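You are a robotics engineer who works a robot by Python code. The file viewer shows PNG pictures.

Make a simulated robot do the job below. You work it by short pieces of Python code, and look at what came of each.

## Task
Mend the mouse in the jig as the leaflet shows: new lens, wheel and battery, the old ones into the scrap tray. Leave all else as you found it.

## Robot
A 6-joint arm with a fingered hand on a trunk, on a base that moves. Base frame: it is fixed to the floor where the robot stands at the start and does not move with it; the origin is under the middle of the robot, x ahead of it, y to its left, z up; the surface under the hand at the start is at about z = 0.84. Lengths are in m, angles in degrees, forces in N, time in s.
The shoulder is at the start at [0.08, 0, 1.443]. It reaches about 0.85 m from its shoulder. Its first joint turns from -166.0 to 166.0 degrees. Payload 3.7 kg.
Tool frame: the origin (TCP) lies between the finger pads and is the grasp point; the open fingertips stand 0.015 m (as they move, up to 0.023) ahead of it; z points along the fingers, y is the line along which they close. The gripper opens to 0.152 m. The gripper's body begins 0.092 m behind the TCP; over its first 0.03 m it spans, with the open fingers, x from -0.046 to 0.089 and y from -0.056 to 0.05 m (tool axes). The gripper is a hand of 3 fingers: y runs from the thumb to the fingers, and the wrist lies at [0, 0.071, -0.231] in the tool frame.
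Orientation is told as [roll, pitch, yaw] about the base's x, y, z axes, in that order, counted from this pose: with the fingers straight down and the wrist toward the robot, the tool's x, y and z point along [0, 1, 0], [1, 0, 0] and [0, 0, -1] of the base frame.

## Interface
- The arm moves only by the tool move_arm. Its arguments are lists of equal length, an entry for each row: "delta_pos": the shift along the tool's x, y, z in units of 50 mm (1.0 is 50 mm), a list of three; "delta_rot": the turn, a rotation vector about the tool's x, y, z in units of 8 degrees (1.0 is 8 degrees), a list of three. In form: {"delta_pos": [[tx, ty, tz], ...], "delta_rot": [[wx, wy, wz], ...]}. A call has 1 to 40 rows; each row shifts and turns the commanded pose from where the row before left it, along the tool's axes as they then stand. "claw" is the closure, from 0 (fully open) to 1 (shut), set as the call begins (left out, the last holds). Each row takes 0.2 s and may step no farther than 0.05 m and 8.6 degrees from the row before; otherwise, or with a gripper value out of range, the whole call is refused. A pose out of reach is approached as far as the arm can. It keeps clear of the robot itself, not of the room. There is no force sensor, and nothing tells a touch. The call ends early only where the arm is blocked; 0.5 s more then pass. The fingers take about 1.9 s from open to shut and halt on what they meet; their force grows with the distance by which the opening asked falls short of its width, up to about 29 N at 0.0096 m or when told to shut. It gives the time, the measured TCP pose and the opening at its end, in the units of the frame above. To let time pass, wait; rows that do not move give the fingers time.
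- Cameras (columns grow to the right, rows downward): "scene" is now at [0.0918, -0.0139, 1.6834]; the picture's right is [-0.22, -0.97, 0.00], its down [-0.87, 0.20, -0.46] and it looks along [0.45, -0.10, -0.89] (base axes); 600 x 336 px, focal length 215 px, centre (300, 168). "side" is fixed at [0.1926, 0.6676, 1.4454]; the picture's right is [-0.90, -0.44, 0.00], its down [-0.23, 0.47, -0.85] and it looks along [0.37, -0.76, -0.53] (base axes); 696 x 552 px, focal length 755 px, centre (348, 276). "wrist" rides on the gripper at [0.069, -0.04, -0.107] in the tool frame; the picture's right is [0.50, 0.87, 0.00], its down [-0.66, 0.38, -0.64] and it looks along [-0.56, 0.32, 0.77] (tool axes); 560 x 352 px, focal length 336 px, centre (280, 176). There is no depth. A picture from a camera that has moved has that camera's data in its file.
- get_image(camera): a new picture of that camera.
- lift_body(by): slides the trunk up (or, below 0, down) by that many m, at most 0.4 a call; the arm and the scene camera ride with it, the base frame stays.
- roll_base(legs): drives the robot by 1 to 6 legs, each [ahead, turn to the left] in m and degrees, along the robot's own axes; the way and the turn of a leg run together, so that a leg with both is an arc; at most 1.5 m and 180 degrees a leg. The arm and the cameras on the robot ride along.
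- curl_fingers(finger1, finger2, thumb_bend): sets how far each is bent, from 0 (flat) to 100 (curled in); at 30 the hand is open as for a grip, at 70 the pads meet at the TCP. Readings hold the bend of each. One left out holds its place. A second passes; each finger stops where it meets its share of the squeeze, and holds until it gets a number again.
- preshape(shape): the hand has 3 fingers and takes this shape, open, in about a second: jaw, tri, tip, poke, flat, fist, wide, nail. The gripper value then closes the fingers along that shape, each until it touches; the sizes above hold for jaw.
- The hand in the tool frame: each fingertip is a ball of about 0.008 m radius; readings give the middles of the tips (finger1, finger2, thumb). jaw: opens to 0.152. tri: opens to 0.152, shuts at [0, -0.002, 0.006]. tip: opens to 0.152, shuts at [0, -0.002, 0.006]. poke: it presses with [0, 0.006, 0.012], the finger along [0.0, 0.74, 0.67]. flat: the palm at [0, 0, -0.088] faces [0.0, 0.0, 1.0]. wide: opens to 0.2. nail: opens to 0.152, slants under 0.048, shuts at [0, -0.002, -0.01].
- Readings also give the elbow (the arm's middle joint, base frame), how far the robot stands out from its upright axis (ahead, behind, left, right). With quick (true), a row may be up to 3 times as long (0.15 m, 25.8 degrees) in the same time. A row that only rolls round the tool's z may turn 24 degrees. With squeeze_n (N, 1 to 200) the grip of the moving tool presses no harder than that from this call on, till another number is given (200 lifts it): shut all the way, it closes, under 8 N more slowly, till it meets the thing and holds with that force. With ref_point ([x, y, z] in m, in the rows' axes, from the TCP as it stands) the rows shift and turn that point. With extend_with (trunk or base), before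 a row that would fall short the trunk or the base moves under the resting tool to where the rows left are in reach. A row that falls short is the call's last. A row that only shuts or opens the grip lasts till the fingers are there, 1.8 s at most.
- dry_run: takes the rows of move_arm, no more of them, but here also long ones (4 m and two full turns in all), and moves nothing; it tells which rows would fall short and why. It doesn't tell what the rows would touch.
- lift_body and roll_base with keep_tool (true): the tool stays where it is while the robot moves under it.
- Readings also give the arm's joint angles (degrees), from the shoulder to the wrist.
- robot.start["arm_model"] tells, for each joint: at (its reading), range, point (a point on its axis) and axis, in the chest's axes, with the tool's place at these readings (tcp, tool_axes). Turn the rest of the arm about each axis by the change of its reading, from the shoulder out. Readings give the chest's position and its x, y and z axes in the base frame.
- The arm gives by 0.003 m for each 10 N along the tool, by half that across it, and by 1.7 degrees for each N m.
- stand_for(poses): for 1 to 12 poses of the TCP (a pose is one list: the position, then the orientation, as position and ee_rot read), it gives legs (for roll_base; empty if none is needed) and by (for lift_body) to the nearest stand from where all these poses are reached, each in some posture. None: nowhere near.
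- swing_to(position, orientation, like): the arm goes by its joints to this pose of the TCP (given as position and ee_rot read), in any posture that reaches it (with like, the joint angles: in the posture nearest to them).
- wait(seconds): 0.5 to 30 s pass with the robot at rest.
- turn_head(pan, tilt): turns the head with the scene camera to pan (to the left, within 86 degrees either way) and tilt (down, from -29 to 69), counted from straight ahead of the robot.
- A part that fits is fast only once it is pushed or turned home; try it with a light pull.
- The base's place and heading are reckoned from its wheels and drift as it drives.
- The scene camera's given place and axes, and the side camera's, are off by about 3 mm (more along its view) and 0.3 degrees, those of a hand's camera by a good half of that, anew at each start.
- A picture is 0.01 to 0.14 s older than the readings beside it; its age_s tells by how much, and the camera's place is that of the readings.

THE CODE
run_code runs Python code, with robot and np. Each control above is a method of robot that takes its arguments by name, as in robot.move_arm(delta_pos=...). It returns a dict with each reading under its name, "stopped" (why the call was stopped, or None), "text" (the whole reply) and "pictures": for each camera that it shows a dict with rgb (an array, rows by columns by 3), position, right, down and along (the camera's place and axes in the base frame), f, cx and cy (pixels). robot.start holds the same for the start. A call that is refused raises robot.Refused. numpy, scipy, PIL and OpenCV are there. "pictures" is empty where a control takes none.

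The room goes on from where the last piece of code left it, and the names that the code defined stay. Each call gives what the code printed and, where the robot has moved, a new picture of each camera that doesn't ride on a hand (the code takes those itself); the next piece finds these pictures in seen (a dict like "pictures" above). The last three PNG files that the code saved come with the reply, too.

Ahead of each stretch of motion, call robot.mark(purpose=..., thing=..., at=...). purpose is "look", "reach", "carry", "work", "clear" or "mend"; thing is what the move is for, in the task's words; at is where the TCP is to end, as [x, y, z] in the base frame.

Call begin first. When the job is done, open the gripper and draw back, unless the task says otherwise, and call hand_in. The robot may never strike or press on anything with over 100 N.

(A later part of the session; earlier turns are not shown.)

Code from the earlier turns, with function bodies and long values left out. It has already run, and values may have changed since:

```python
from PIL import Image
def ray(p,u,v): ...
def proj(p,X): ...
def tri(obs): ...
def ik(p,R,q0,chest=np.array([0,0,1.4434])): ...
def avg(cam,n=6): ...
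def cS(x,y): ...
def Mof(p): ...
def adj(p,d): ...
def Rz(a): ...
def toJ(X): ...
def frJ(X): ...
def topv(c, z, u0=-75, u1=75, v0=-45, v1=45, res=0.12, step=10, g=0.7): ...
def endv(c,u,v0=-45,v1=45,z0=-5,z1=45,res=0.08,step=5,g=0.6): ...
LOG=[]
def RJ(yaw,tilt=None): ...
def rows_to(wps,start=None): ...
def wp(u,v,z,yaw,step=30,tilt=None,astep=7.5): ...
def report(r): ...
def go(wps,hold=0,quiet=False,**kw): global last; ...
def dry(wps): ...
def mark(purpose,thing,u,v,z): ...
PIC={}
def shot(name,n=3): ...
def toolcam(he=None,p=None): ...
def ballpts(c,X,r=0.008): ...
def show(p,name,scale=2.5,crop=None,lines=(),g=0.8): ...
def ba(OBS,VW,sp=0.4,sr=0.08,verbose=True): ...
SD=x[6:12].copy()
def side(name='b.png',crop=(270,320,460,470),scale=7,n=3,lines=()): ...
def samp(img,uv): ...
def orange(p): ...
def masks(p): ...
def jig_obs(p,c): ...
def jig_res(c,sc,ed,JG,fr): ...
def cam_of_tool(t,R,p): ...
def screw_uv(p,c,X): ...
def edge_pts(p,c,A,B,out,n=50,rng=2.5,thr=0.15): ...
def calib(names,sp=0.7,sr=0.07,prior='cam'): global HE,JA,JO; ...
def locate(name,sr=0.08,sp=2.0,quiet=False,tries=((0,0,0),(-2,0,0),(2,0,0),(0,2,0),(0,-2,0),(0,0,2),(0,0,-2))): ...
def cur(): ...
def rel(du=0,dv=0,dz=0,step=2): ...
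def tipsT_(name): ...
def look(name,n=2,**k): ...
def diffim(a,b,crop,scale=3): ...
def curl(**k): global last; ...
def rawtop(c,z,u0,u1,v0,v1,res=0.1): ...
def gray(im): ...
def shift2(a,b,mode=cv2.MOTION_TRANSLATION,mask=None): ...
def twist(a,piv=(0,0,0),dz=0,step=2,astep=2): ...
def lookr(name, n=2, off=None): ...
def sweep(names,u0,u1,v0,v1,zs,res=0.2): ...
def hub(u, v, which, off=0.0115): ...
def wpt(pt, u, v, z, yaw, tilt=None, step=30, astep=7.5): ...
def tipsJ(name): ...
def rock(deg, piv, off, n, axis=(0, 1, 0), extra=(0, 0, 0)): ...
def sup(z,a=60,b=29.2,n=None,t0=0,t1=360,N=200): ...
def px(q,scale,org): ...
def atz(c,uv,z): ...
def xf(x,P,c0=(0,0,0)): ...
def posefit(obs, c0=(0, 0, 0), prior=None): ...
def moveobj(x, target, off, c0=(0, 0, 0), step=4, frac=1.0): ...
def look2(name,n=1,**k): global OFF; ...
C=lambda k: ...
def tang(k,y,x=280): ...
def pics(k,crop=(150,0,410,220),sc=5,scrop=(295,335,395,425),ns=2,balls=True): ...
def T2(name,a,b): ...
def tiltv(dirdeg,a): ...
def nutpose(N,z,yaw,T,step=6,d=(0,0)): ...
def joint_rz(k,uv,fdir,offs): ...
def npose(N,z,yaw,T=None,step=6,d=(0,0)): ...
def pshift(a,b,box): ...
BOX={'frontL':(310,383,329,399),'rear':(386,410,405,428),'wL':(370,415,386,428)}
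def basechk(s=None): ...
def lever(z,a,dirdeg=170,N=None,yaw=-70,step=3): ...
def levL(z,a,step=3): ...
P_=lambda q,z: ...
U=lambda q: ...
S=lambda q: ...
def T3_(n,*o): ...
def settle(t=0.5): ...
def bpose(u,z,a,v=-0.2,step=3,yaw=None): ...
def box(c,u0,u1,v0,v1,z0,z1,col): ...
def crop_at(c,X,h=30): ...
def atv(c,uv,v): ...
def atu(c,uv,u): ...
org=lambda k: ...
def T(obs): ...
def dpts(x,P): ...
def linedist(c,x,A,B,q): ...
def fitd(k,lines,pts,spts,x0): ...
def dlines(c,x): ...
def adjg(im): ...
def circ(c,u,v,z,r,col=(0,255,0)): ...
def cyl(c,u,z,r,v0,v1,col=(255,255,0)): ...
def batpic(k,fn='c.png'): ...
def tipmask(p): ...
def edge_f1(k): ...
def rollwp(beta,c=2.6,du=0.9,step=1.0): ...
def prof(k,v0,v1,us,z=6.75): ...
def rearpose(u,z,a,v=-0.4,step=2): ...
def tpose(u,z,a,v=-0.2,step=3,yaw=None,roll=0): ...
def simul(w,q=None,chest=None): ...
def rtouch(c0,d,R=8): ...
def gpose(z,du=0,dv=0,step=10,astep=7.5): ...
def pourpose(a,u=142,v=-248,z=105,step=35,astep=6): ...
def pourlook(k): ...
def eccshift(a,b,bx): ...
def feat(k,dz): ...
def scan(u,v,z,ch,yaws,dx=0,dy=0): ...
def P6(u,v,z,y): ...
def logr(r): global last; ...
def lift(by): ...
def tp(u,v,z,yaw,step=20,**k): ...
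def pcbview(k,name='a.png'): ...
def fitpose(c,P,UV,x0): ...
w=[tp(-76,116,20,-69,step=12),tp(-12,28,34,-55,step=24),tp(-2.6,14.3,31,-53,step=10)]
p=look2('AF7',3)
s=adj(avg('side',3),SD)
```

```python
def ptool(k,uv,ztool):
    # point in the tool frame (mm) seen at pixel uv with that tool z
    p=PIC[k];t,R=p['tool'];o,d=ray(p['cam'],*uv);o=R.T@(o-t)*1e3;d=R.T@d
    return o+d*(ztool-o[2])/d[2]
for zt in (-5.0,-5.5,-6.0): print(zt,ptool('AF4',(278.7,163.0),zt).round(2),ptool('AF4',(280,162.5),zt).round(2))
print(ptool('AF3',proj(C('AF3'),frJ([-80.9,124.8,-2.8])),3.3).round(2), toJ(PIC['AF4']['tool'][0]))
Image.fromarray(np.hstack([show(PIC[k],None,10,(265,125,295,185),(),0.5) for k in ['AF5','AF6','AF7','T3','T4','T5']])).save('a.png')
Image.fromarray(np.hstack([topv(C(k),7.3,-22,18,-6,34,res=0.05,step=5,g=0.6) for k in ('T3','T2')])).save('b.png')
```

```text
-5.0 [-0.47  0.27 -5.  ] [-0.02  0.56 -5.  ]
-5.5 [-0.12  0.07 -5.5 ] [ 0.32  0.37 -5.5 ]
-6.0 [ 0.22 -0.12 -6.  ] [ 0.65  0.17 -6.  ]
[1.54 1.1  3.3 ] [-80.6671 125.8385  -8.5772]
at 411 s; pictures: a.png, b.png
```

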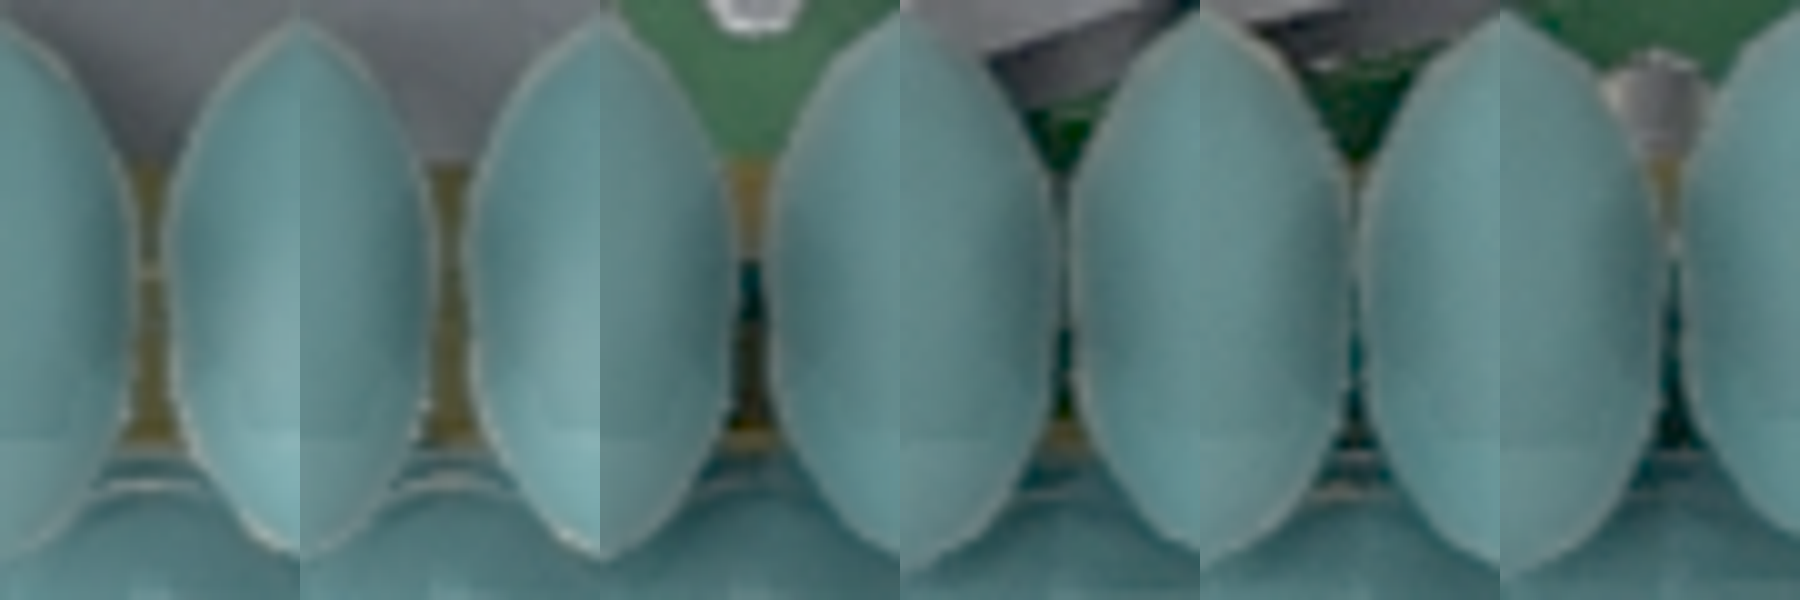

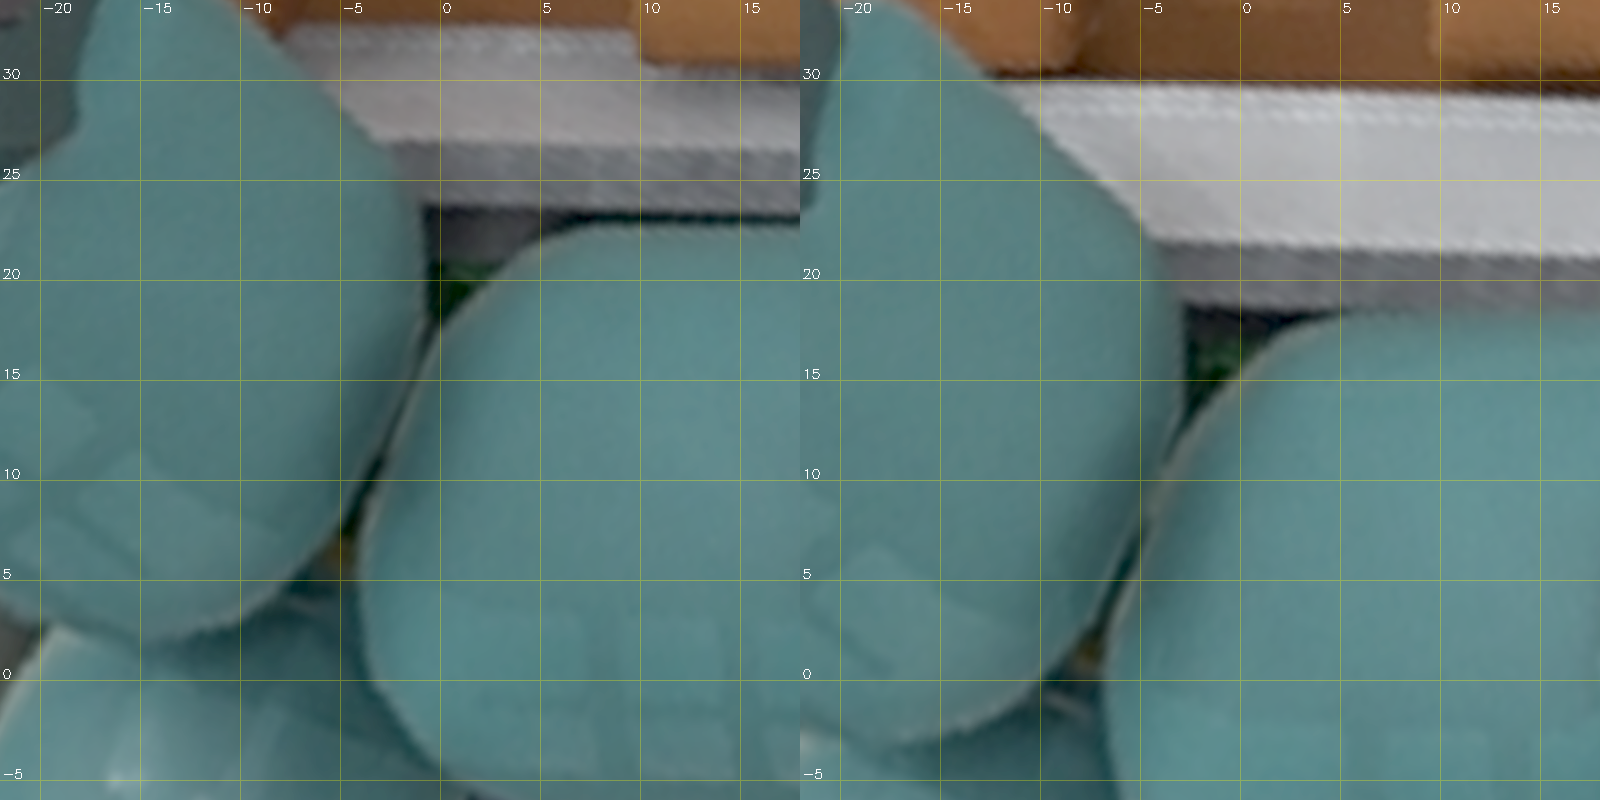

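```python
go([wp(-2.3,12.6,26,-53,step=8),wp(-2.3,12.6,18.2,-53,step=4)],hold=1)
p=look2('AF8',3)
Image.fromarray(np.hstack([topv(C(k),7.3,-12,48,2,34,res=0.07,step=5,g=0.6) for k in ('AF8','AF7')])).save('a.png')
```

```text
t 412.2 stop None | cmdJ [-2.3 12.6 18.2] measJ [-0.6 14.  15.6] rot err [ 0.2 -0.1 -0.2] 
  grip 0.0049 nail bend [74.0, 74.0, 91.0] tip r [ 9.7 10.3 10.1] tip z [-9.6 -9.9 -9.9] 
  q [-1.3, 23.6, 0.0, 63.7, 37.2, -102.8, 69.6] chest [-0.0004, 0.0005, 1.442]
AF8 cmd [-2.3 12.6 18.2] true [-2.9  14.29 15.26] true-cmd [-0.6   1.69 -2.94] rot [ 0.27 -0.   -0.27] n 1 113 rms 0.26
[[6.8, 15.3, 24.9], [-6.6, 4.6, 25.1], [-9.1, 22.2, 25.2]]
[[6.8, 15.3, 24.9], [-6.6, 4.6, 25.1], [-9.1, 22.2, 25.2]]
at 412 s; pictures: scene, side, a.png
```

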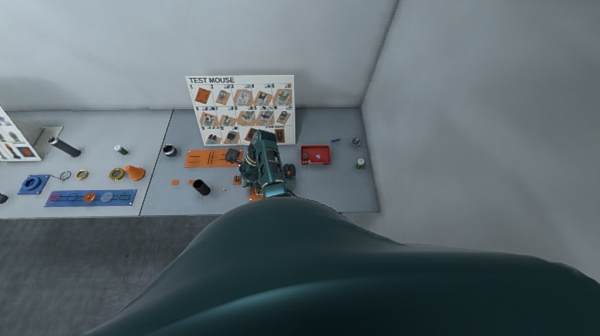

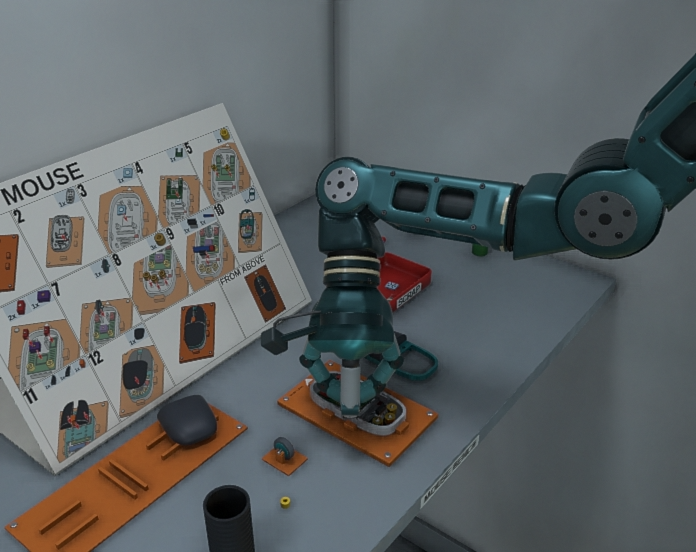

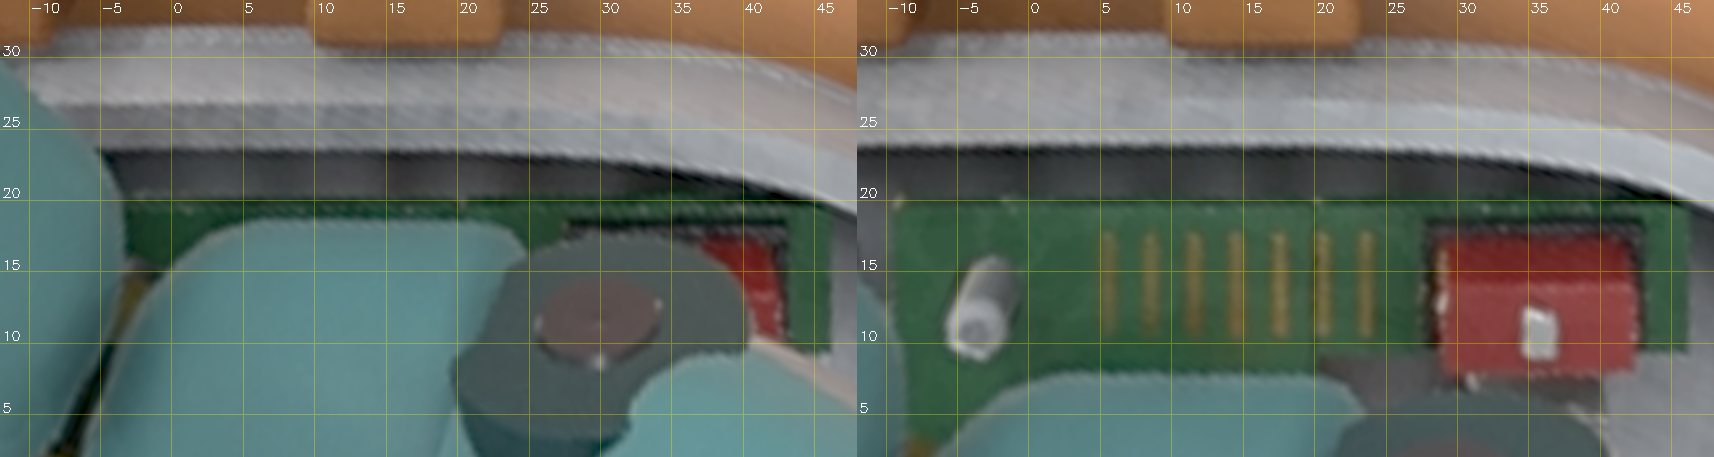

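```python
mark('work','nut (left post)',-2.6,13.8,8.8)
go([wp(-2.1,12.2,17.5,-53,step=2),wp(-2.1,12.2,14.2,-53,step=1.7)],hold=1)
p=look2('AF9',2)
Image.fromarray(np.hstack([show(PIC[k],None,10,(260,120,300,185),(),0.5) for k in ['AF8','AF9']])).save('a.png')
```

```text
t 413.1 stop None | cmdJ [-2.1 12.2 14.2] measJ [-0.6 14.1 12.7] rot err [ 0.3 -0.2 -0.3] 
  grip 0.0049 nail bend [74.0, 74.0, 91.0] tip r [ 9.7 10.3 10.1] tip z [-9.6 -9.9 -9.9] 
  q [-1.3, 23.7, 0.0, 62.8, 37.1, -102.1, 69.2] chest [-0.0013, -0.0008, 1.4418]
AF9 cmd [-2.1 12.2 14.2] true [-2.7  14.13 12.46] true-cmd [-0.6   1.93 -1.74] rot [ 0.33 -0.02 -0.36] n 1 116 rms 0.34
[[7.0, 15.2, 22.1], [-6.4, 4.5, 22.3], [-8.9, 22.1, 22.4]]
[[7.0, 15.2, 22.1], [-6.4, 4.5, 22.3], [-8.9, 22.1, 22.4]]
at 413 s; pictures: scene, side, a.png
```

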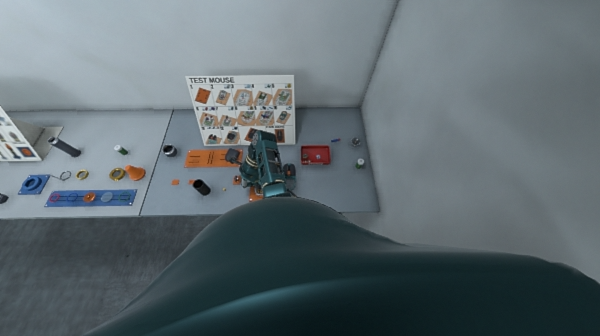

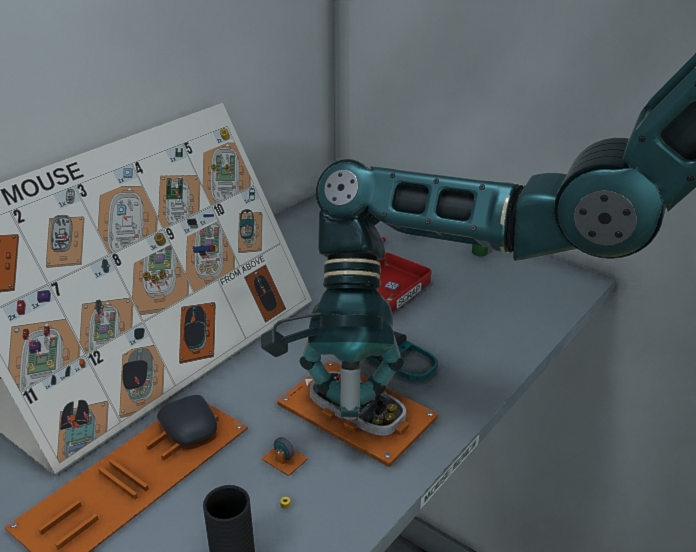

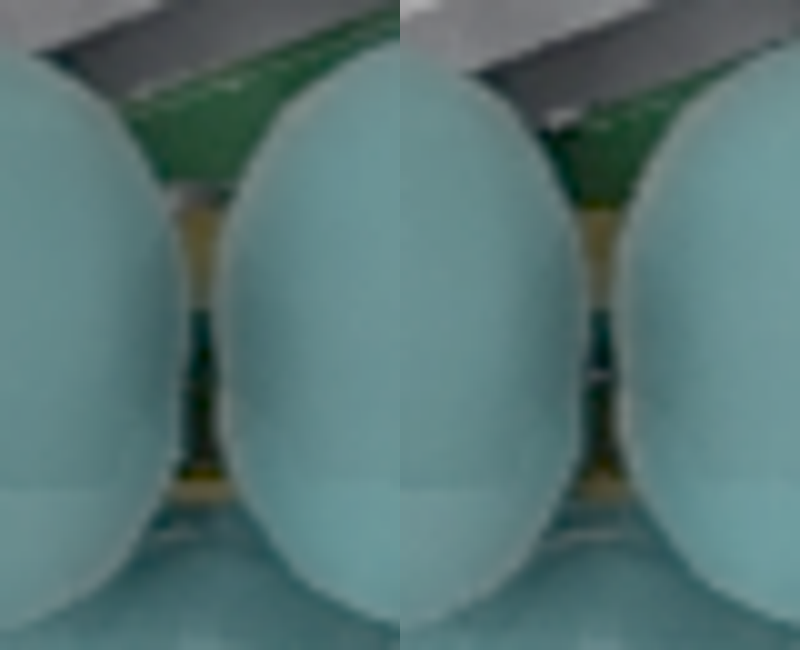

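```python
FB=dict(th=(200,100,275,170),f1=(285,100,360,170),f2=(255,172,305,220))
for nm,bx in FB.items(): print(nm,eccshift(PIC['AF8'],PIC['AF9'],bx))
Image.fromarray(np.hstack([topv(C(k),7.3,-12,48,2,34,res=0.07,step=5,g=0.6) for k in ('AF9','AF8')])).save('a.png')
for l in LOG[-4:]: print(l[2]['joint angles'],l[2]['chest position'])
```

```text
th (0.7, 1.6)
f1 (1.2, 2.4)
f2 (0.0, 0.0)
[-20.0, 13.6, 0.0, 75.4, 39.4, -81.3, 98.3] [0.0009, 0.0001, 1.4424]
[-1.1, 22.8, 0.0, 68.4, 37.8, -106.0, 71.9] [-0.0001, 0.0002, 1.442]
[-1.3, 23.6, 0.0, 63.7, 37.2, -102.8, 69.6] [-0.0004, 0.0005, 1.442]
[-1.3, 23.7, 0.0, 62.8, 37.1, -102.1, 69.2] [-0.0013, -0.0008, 1.4418]
at 413 s; pictures: a.png
```

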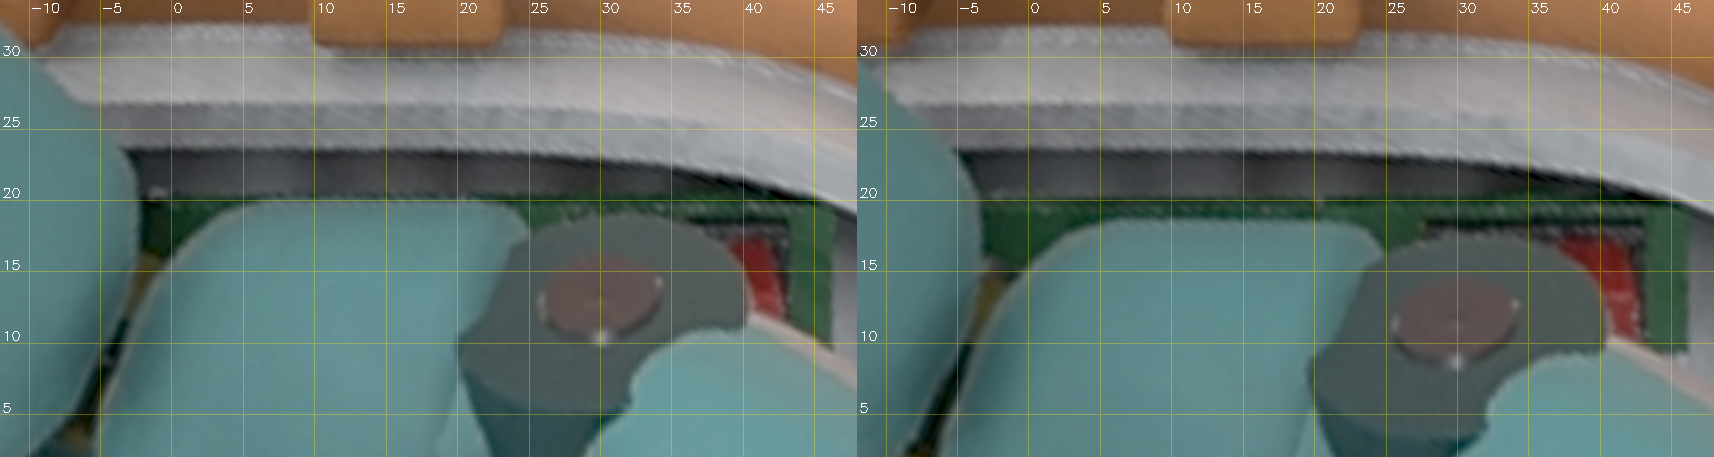

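```python
go([wp(-2.1,12.1,9.7,-53,step=1.5)],hold=1)
p=look2('AG0',2)
Image.fromarray(np.hstack([show(PIC[k],None,10,(260,120,300,185),(),0.5) for k in ['AF9','AG0','T3']])).save('a.png')
Image.fromarray(np.hstack([topv(C(k),7.3,-12,48,2,34,res=0.07,step=5,g=0.6) for k in ('AG0','AF8')])).save('b.png')
print(eccshift(PIC['AF8'],PIC['AG0'],FB['f2']))
PIC['sAG0']=avg('side',3)
```

```text
t 414.3 stop None | cmdJ [-2.1 12.1  9.7] measJ [-1.1 14.1  9.1] rot err [ 0.3 -0.2 -0.2] 
  grip 0.0054 nail bend [74.0, 74.0, 92.0] tip r [ 9.7 11.1  9.4] tip z [ -9.6 -10.3 -10.9] 
  q [-1.3, 23.9, 0.0, 61.6, 37.0, -101.4, 68.5] chest [-0.0012, -0.0007, 1.4418]
AG0 cmd [-2.1 12.1  9.7] true [-2.88 13.97  8.25] true-cmd [-0.78  1.87 -1.45] rot [ 0.31 -0.02 -0.31] n 1 116 rms 0.28
[[6.8, 15.0, 17.9], [-7.5, 3.9, 18.5], [-7.8, 22.0, 19.2]]
[[6.8, 15.0, 17.9], [-7.5, 3.9, 18.5], [-7.8, 22.0, 19.2]]
(0.1, 0.3)
at 414 s; pictures: scene, side, a.png, b.png
```

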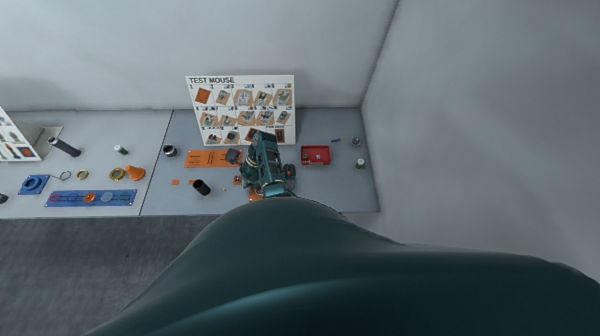

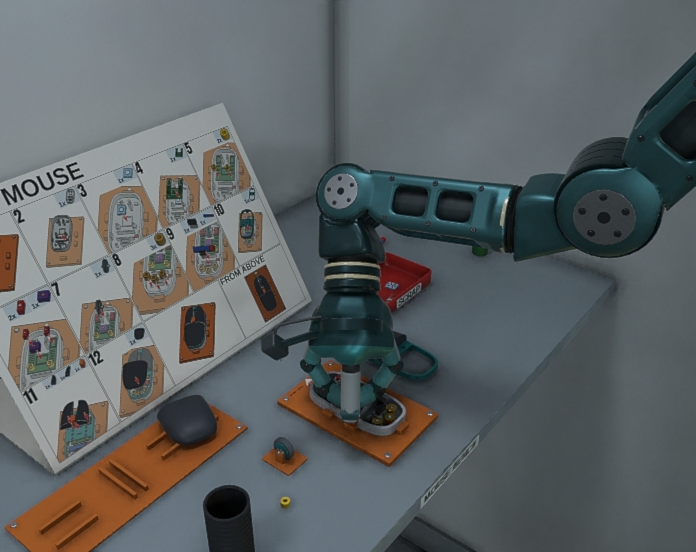

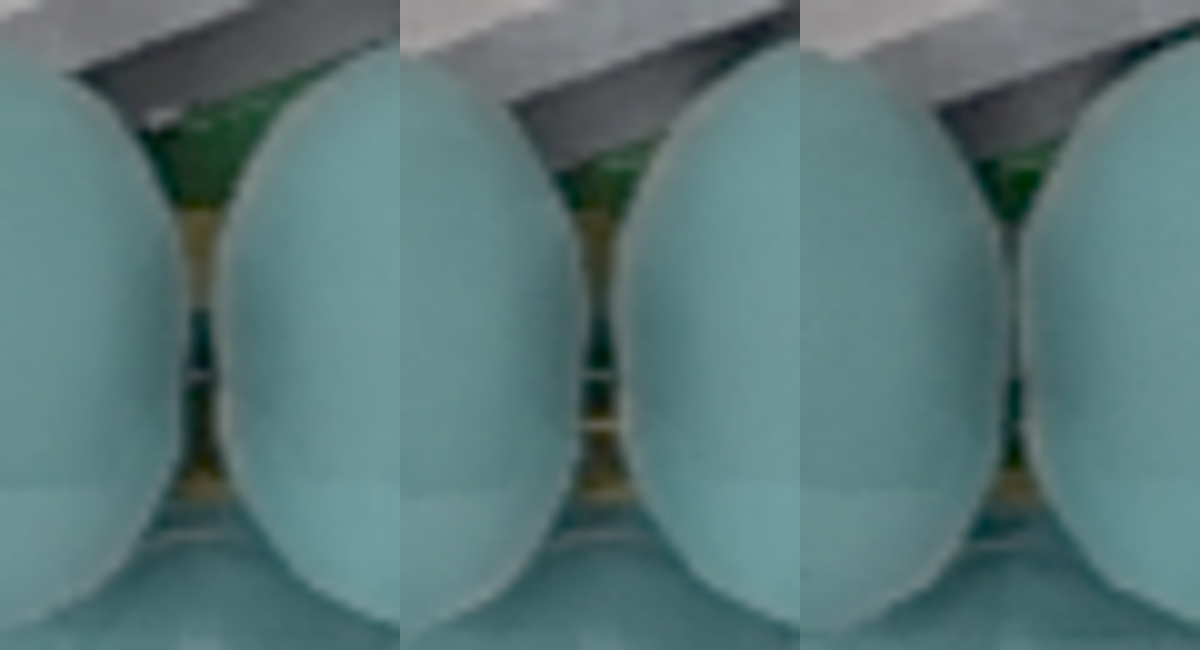

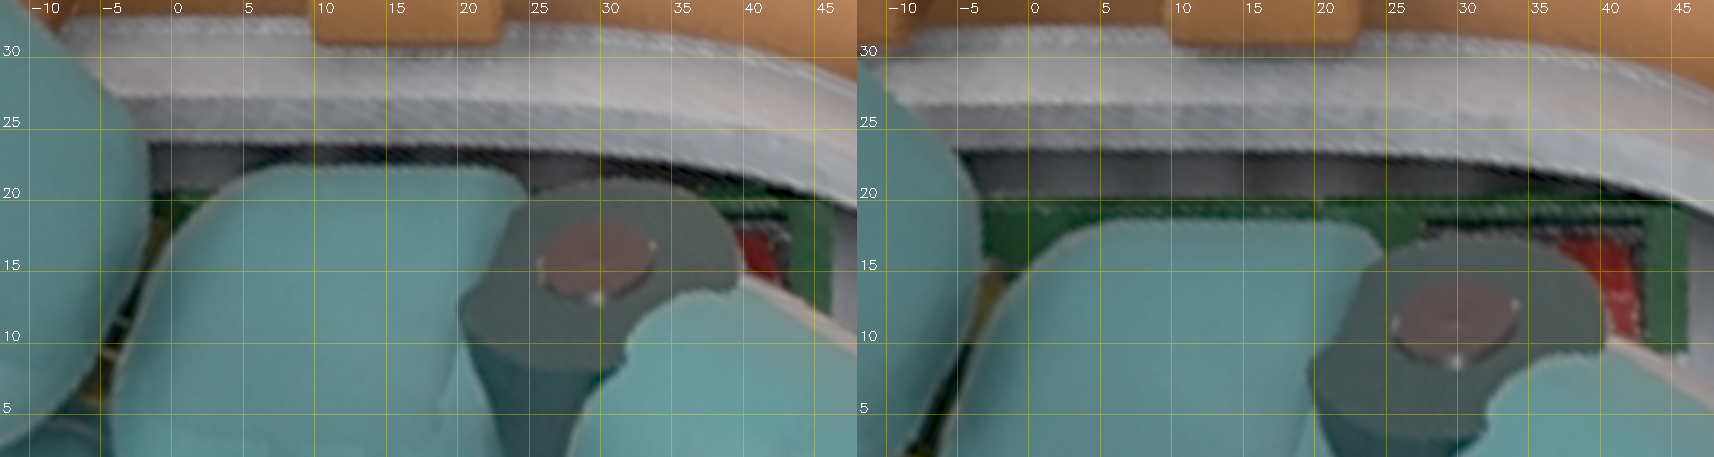

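```python
go([wp(-2.1,12.1,8.7,-53,step=1.5)],hold=1)
look2('AG1',1)
go([wp(-2.1,12.1,13.6,-53,step=1.7)],hold=1)
p=look2('AG2',2)
Image.fromarray(np.hstack([topv(C(k),7.3,-12,48,2,34,res=0.07,step=5,g=0.6) for k in ('AG2','AG0')])).save('b.png')
Image.fromarray(np.hstack([show(PIC[k],None,10,(260,120,300,185),(),0.5) for k in ['AG0','AG1','AG2']])).save('a.png')
s=avg('side',3);print({k:pshift(PIC['sAG0'],s,b) for k,b in BOX.items()})
```

```text
t 415.2 stop None | cmdJ [-2.1 12.1  8.7] measJ [-1.  14.1  8.9] rot err [ 0.3 -0.2 -0.2] 
  grip 0.0052 nail bend [74.0, 74.0, 92.0] tip r [ 9.7 11.1  9.4] tip z [ -9.6 -10.3 -10.9] 
  q [-1.3, 23.9, 0.0, 61.5, 37.0, -101.3, 68.4] chest [-0.0014, -0.0007, 1.4418]
AG1 cmd [-2.1 12.1  8.7] true [-2.81 13.99  8.07] true-cmd [-0.71  1.89 -0.63] rot [ 0.33 -0.05 -0.33] n 1 115 rms 0.27
[[6.8, 15.0, 17.7], [-7.4, 3.9, 18.3], [-7.7, 22.0, 19.0]]
[[6.8, 15.0, 17.7], [-7.4, 3.9, 18.3], [-7.7, 22.0, 19.0]]
t 416.5 stop None | cmdJ [-2.1 12.1 13.6] measJ [-2.3 14.4  9.9] rot err [ 0.2 -0.1 -0.3] 
  grip 0.0048 nail bend [74.0, 74.0, 92.0] tip r [ 9.7 10.2  9.4] tip z [ -9.6 -10.3 -10.9] 
  q [-1.3, 23.7, 0.0, 62.4, 37.1, -101.9, 68.9] chest [0.0004, -0.0003, 1.4426]
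AG2 cmd [-2.1 12.1 13.6] true [-2.86 13.88 10.13] true-cmd [-0.76  1.78 -3.47] rot [ 0.3  -0.01 -0.33] n 1 116 rms 0.27
[[6.8, 14.9, 19.7], [-7.0, 4.5, 20.4], [-7.8, 21.9, 21.1]]
[[6.8, 14.9, 19.7], [-7.0, 4.5, 20.4], [-7.8, 21.9, 21.1]]
{'frontL': (0.17, -1.0, 0.96), 'rear': (0.0, -0.67, 0.96), 'wL': (-0.17, -1.0, 0.92)}
at 416 s; pictures: scene, side, b.png, a.png
```

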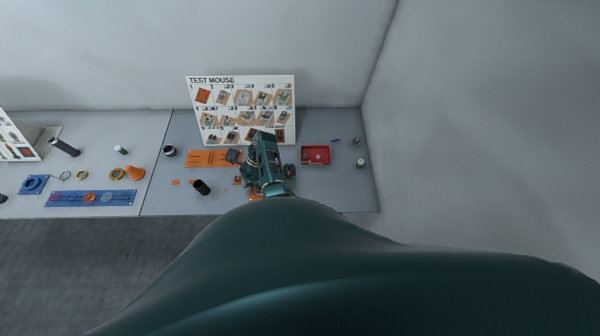

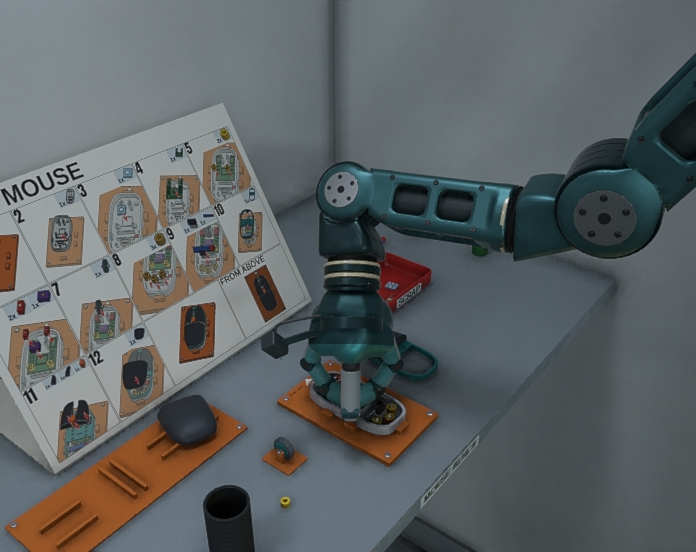

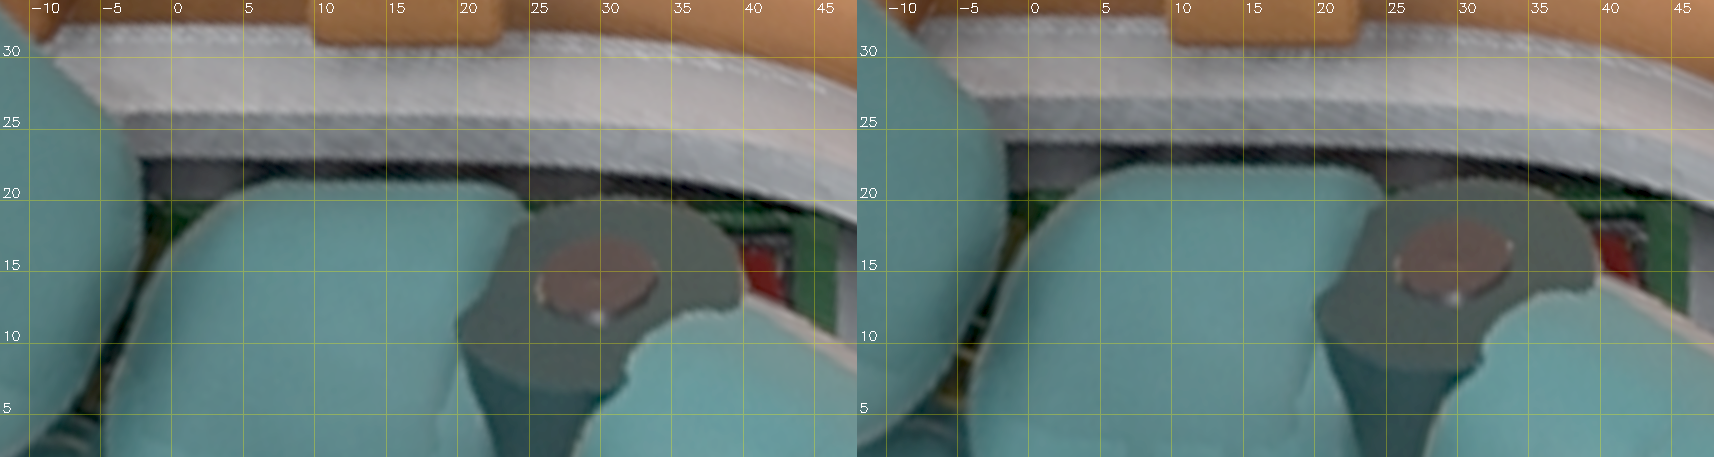

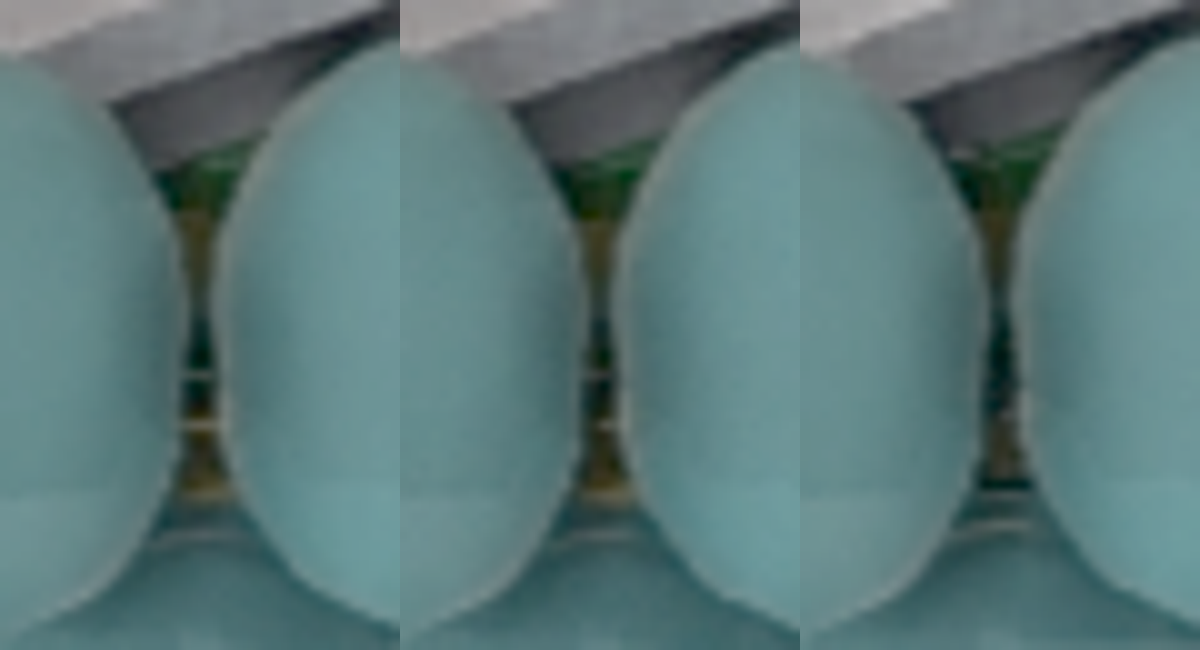

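```python
s=adj(avg('side',3),SD)
show(s,'a.png',6,(190,420,320,552),(),0.6)
sc=seen['scene'];show(sc,'b.png',10,(170,160,260,215),(),0.7)
for y in (-120,-125,-130,-135,-140):
    q,e=ik(frJ([-27.5,156.7,-8.3]),RJ(y),np.array([-20,15,0,70,25,-50,150.]),np.array([0,0,1.4424]));q2,e2=ik(frJ([-27.5,156.7,30]),RJ(y),q,np.array([0,0,1.4424]));print(y,q.round(0),round(e,2),q2.round(0),round(e2,2))
```

```text
-120 [-25.  17.   0.  69.  19. -50. 149.] 0.0 [-25.  16.   0.  79.  17. -58. 152.] 0.0
-125 [-26.  17.   0.  69.  15. -48. 156.] 0.0 [-26.  16.   0.  79.  13. -57. 159.] 0.0
-130 [-27.  16.   0.  70.  10. -47. 164.] 0.0 [-27.  15.   0.  80.   9. -56. 166.] 0.0
-135 [-28.  16.   0.  70.   5. -47. 172.] 0.05 [-27.  15.   0.  80.   5. -55. 172.] 0.25
-140 [-26.  16.   0.  70.   7. -46. 172.] 1.47 [-26.  15.   0.  80.   7. -55. 172.] 1.73
at 416 s; pictures: a.png, b.png
```

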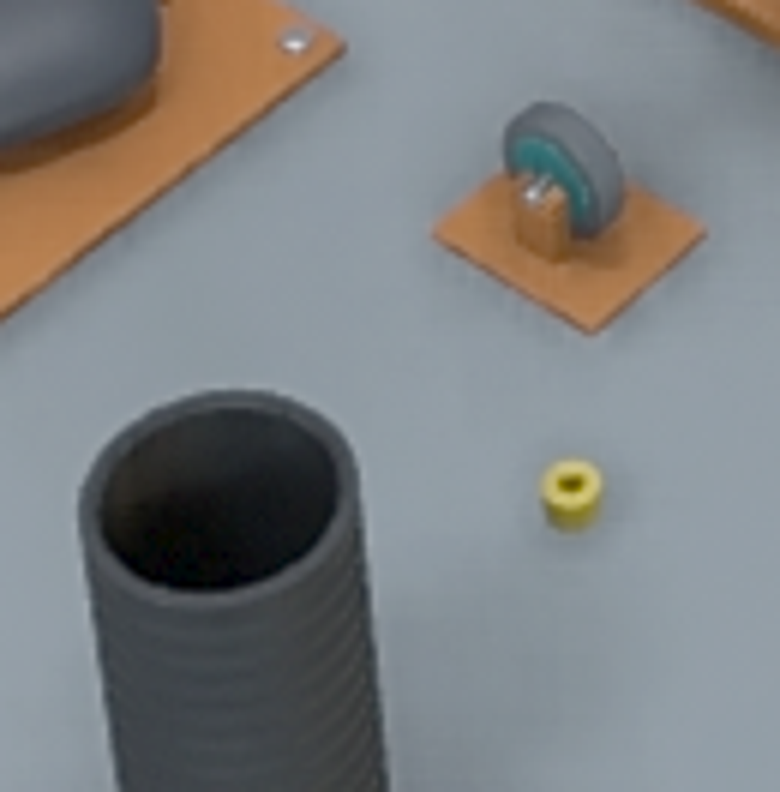

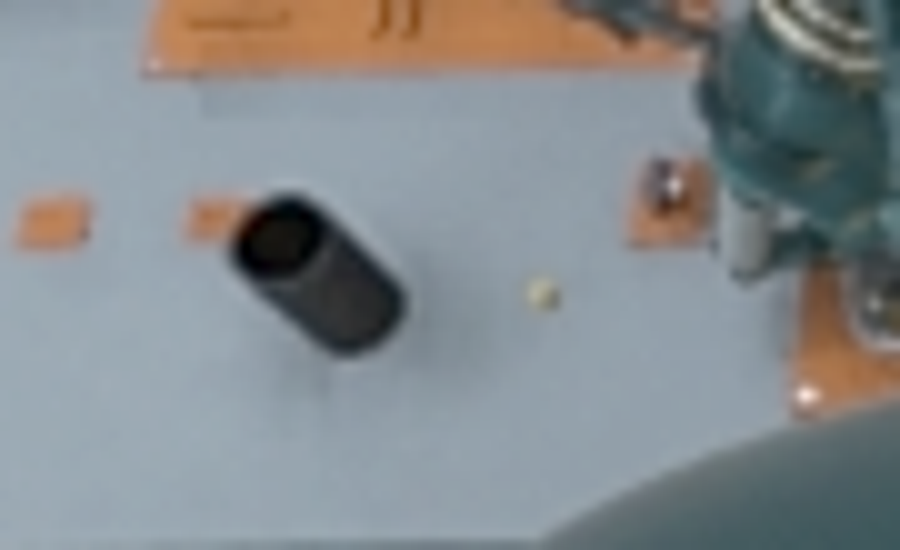

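```python
X,res=tri([(s,226.7,502.8),(sc,198.0,183.8)]);print(toJ(X),res,'radius',23.3*np.dot(X-s['position'],s['along'])/s['f']*1e3)
print('tube foot',atz(sc,(205.2,190.8),-9.8),'nut',atz(sc,(224.3,189.3),-6),atz(s,(285.3,500.6),-2.8))
print('wheel axle end',atz(s,(279.5,451.8),8.5))
Image.fromarray(np.hstack([topv(C(k),-8,-15,45,85,140,res=0.1,step=5,g=0.7) for k in ['AF2','AD7','AF3']])).save('a.png')
```

```text
[-30.9792 234.5881  68.1351] [array([-1. , -0.8]), array([0.1, 0.3])] radius 20.802100015248513
tube foot [-28.2823 238.1853  -9.8   ] nut [-24.7253 158.103   -6.    ] [-27.3601 155.346   -2.8   ]
wheel axle end [ 15.34   116.4478   8.5   ]
at 416 s; pictures: a.png
```

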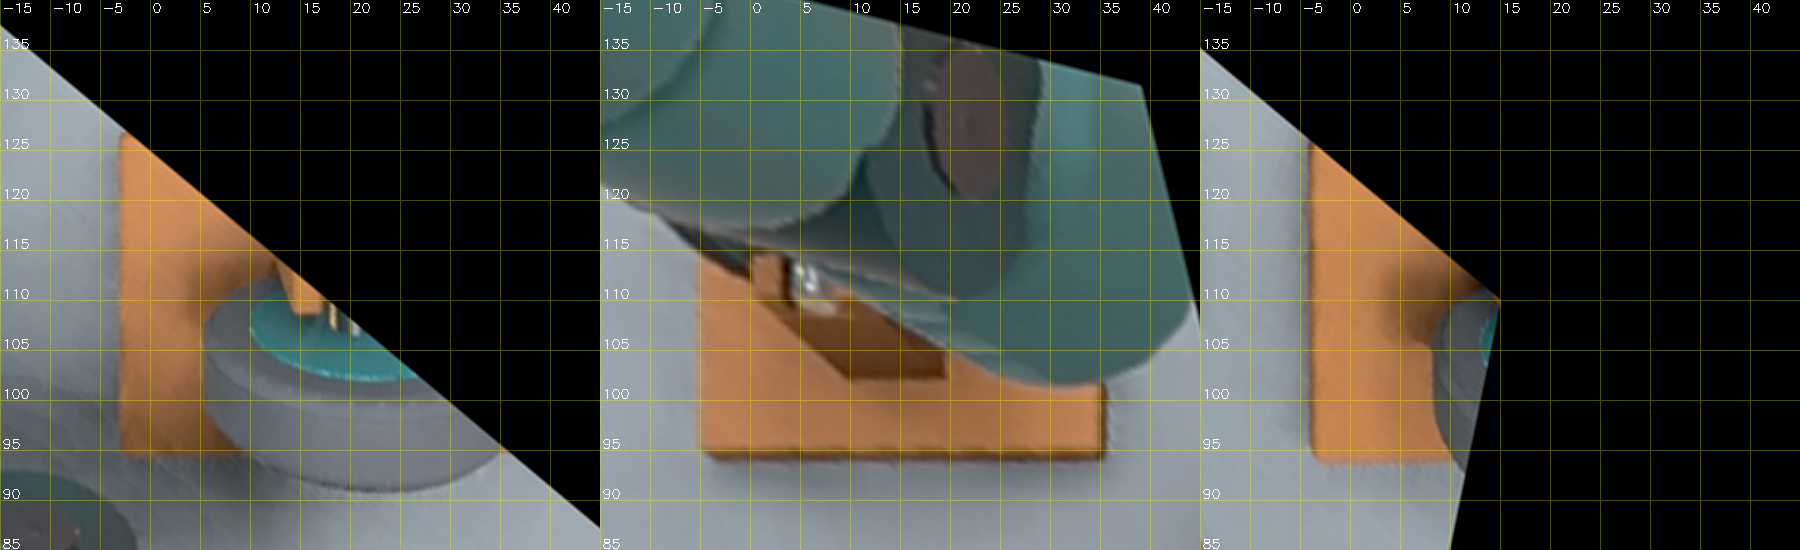

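```python
mark('clear','nut (left post)',-2.8,14,30)
go([wp(-2.1,12.1,10.9,-53,step=1.5)],hold=0)
go([],hold=2,claw=0.875)
OF=np.array([0.3,2.6,-2.7])
mark('reach','nut (right post)',-27.8,156.5,-8.3)
w=[tp(-2.4,14.7,22,-53,step=7),tp(-8,40,42,-80,step=20,astep=8),tp(-20,110,45,-120,step=20,astep=8),tp(-27.8,156.5,30,-131,step=20),tp(-27.8,156.5,6,-131,step=10)]
dry(w)
go(w,hold=1)
p=lookr('AG3',3)
print(toJ(p['tool'][0]).round(2))
Image.fromarray(topv(C('AG3'),-2.8,-48,-8,136,176,res=0.05,step=5,g=0.7)).save('a.png')
show(p,'b.png',2.5,None,(),0.6)
s=adj(avg('side',3),SD);PIC['sAG3']=s;show(s,'c.png',5,(200,350,420,552),(),0.6)
```

```text
t 417.4 stop None | cmdJ [-2.1 12.1 10.9] measJ [-1.6 13.9  9.3] rot err [ 0.3 -0.2 -0.2] 
  grip 0.0049 nail bend [74.0, 74.0, 92.0] tip r [ 9.7 10.2  9.4] tip z [ -9.6 -10.3 -10.9] 
  q [-1.3, 23.8, 0.0, 61.9, 37.0, -101.5, 68.6] chest [0.0001, -0.0003, 1.4426]
t 418.7 stop None | cmdJ [-2.1 12.1 10.9] measJ [-1.7 13.8  9. ] rot err [ 0.2 -0.1 -0.3] 
  grip 0.018 nail bend [71.0, 71.0, 57.0] tip r [17.5 17.5 18.2] tip z [-10.1 -10.3 -10.6] 
  q [-1.3, 23.8, 0.0, 61.9, 37.0, -101.5, 68.6] chest [0.0003, -0.0003, 1.4426]
17 rows: every row is in reach
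fingertips at the last pose, as now bent (base frame): [[0.484, 0.201, 0.867], [0.466, 0.225, 0.867], [0.497, 0.23, 0.867]]
t 422.6 stop None | cmdJ [-28.1 153.9   8.7] measJ [-25.7 155.3   7.6] rot err [-0.  -0.  -0.2] 
  grip 0.0184 nail bend [71.0, 71.0, 57.0] tip r [17.5 17.5 18. ] tip z [-10.1 -10.3  -8.7] 
  q [-26.9, 15.8, 0.0, 74.1, 8.5, -50.6, 166.8] chest [0.0003, -0.0001, 1.4426]
AG3 cam TCP [-28.2 156.9   7.2] read [-25.7 155.3   7.6] cmd [-28.1 153.9   8.7]
[-27.43 156.28   7.24]
at 423 s; pictures: scene, side, a.png, b.png, c.png
```

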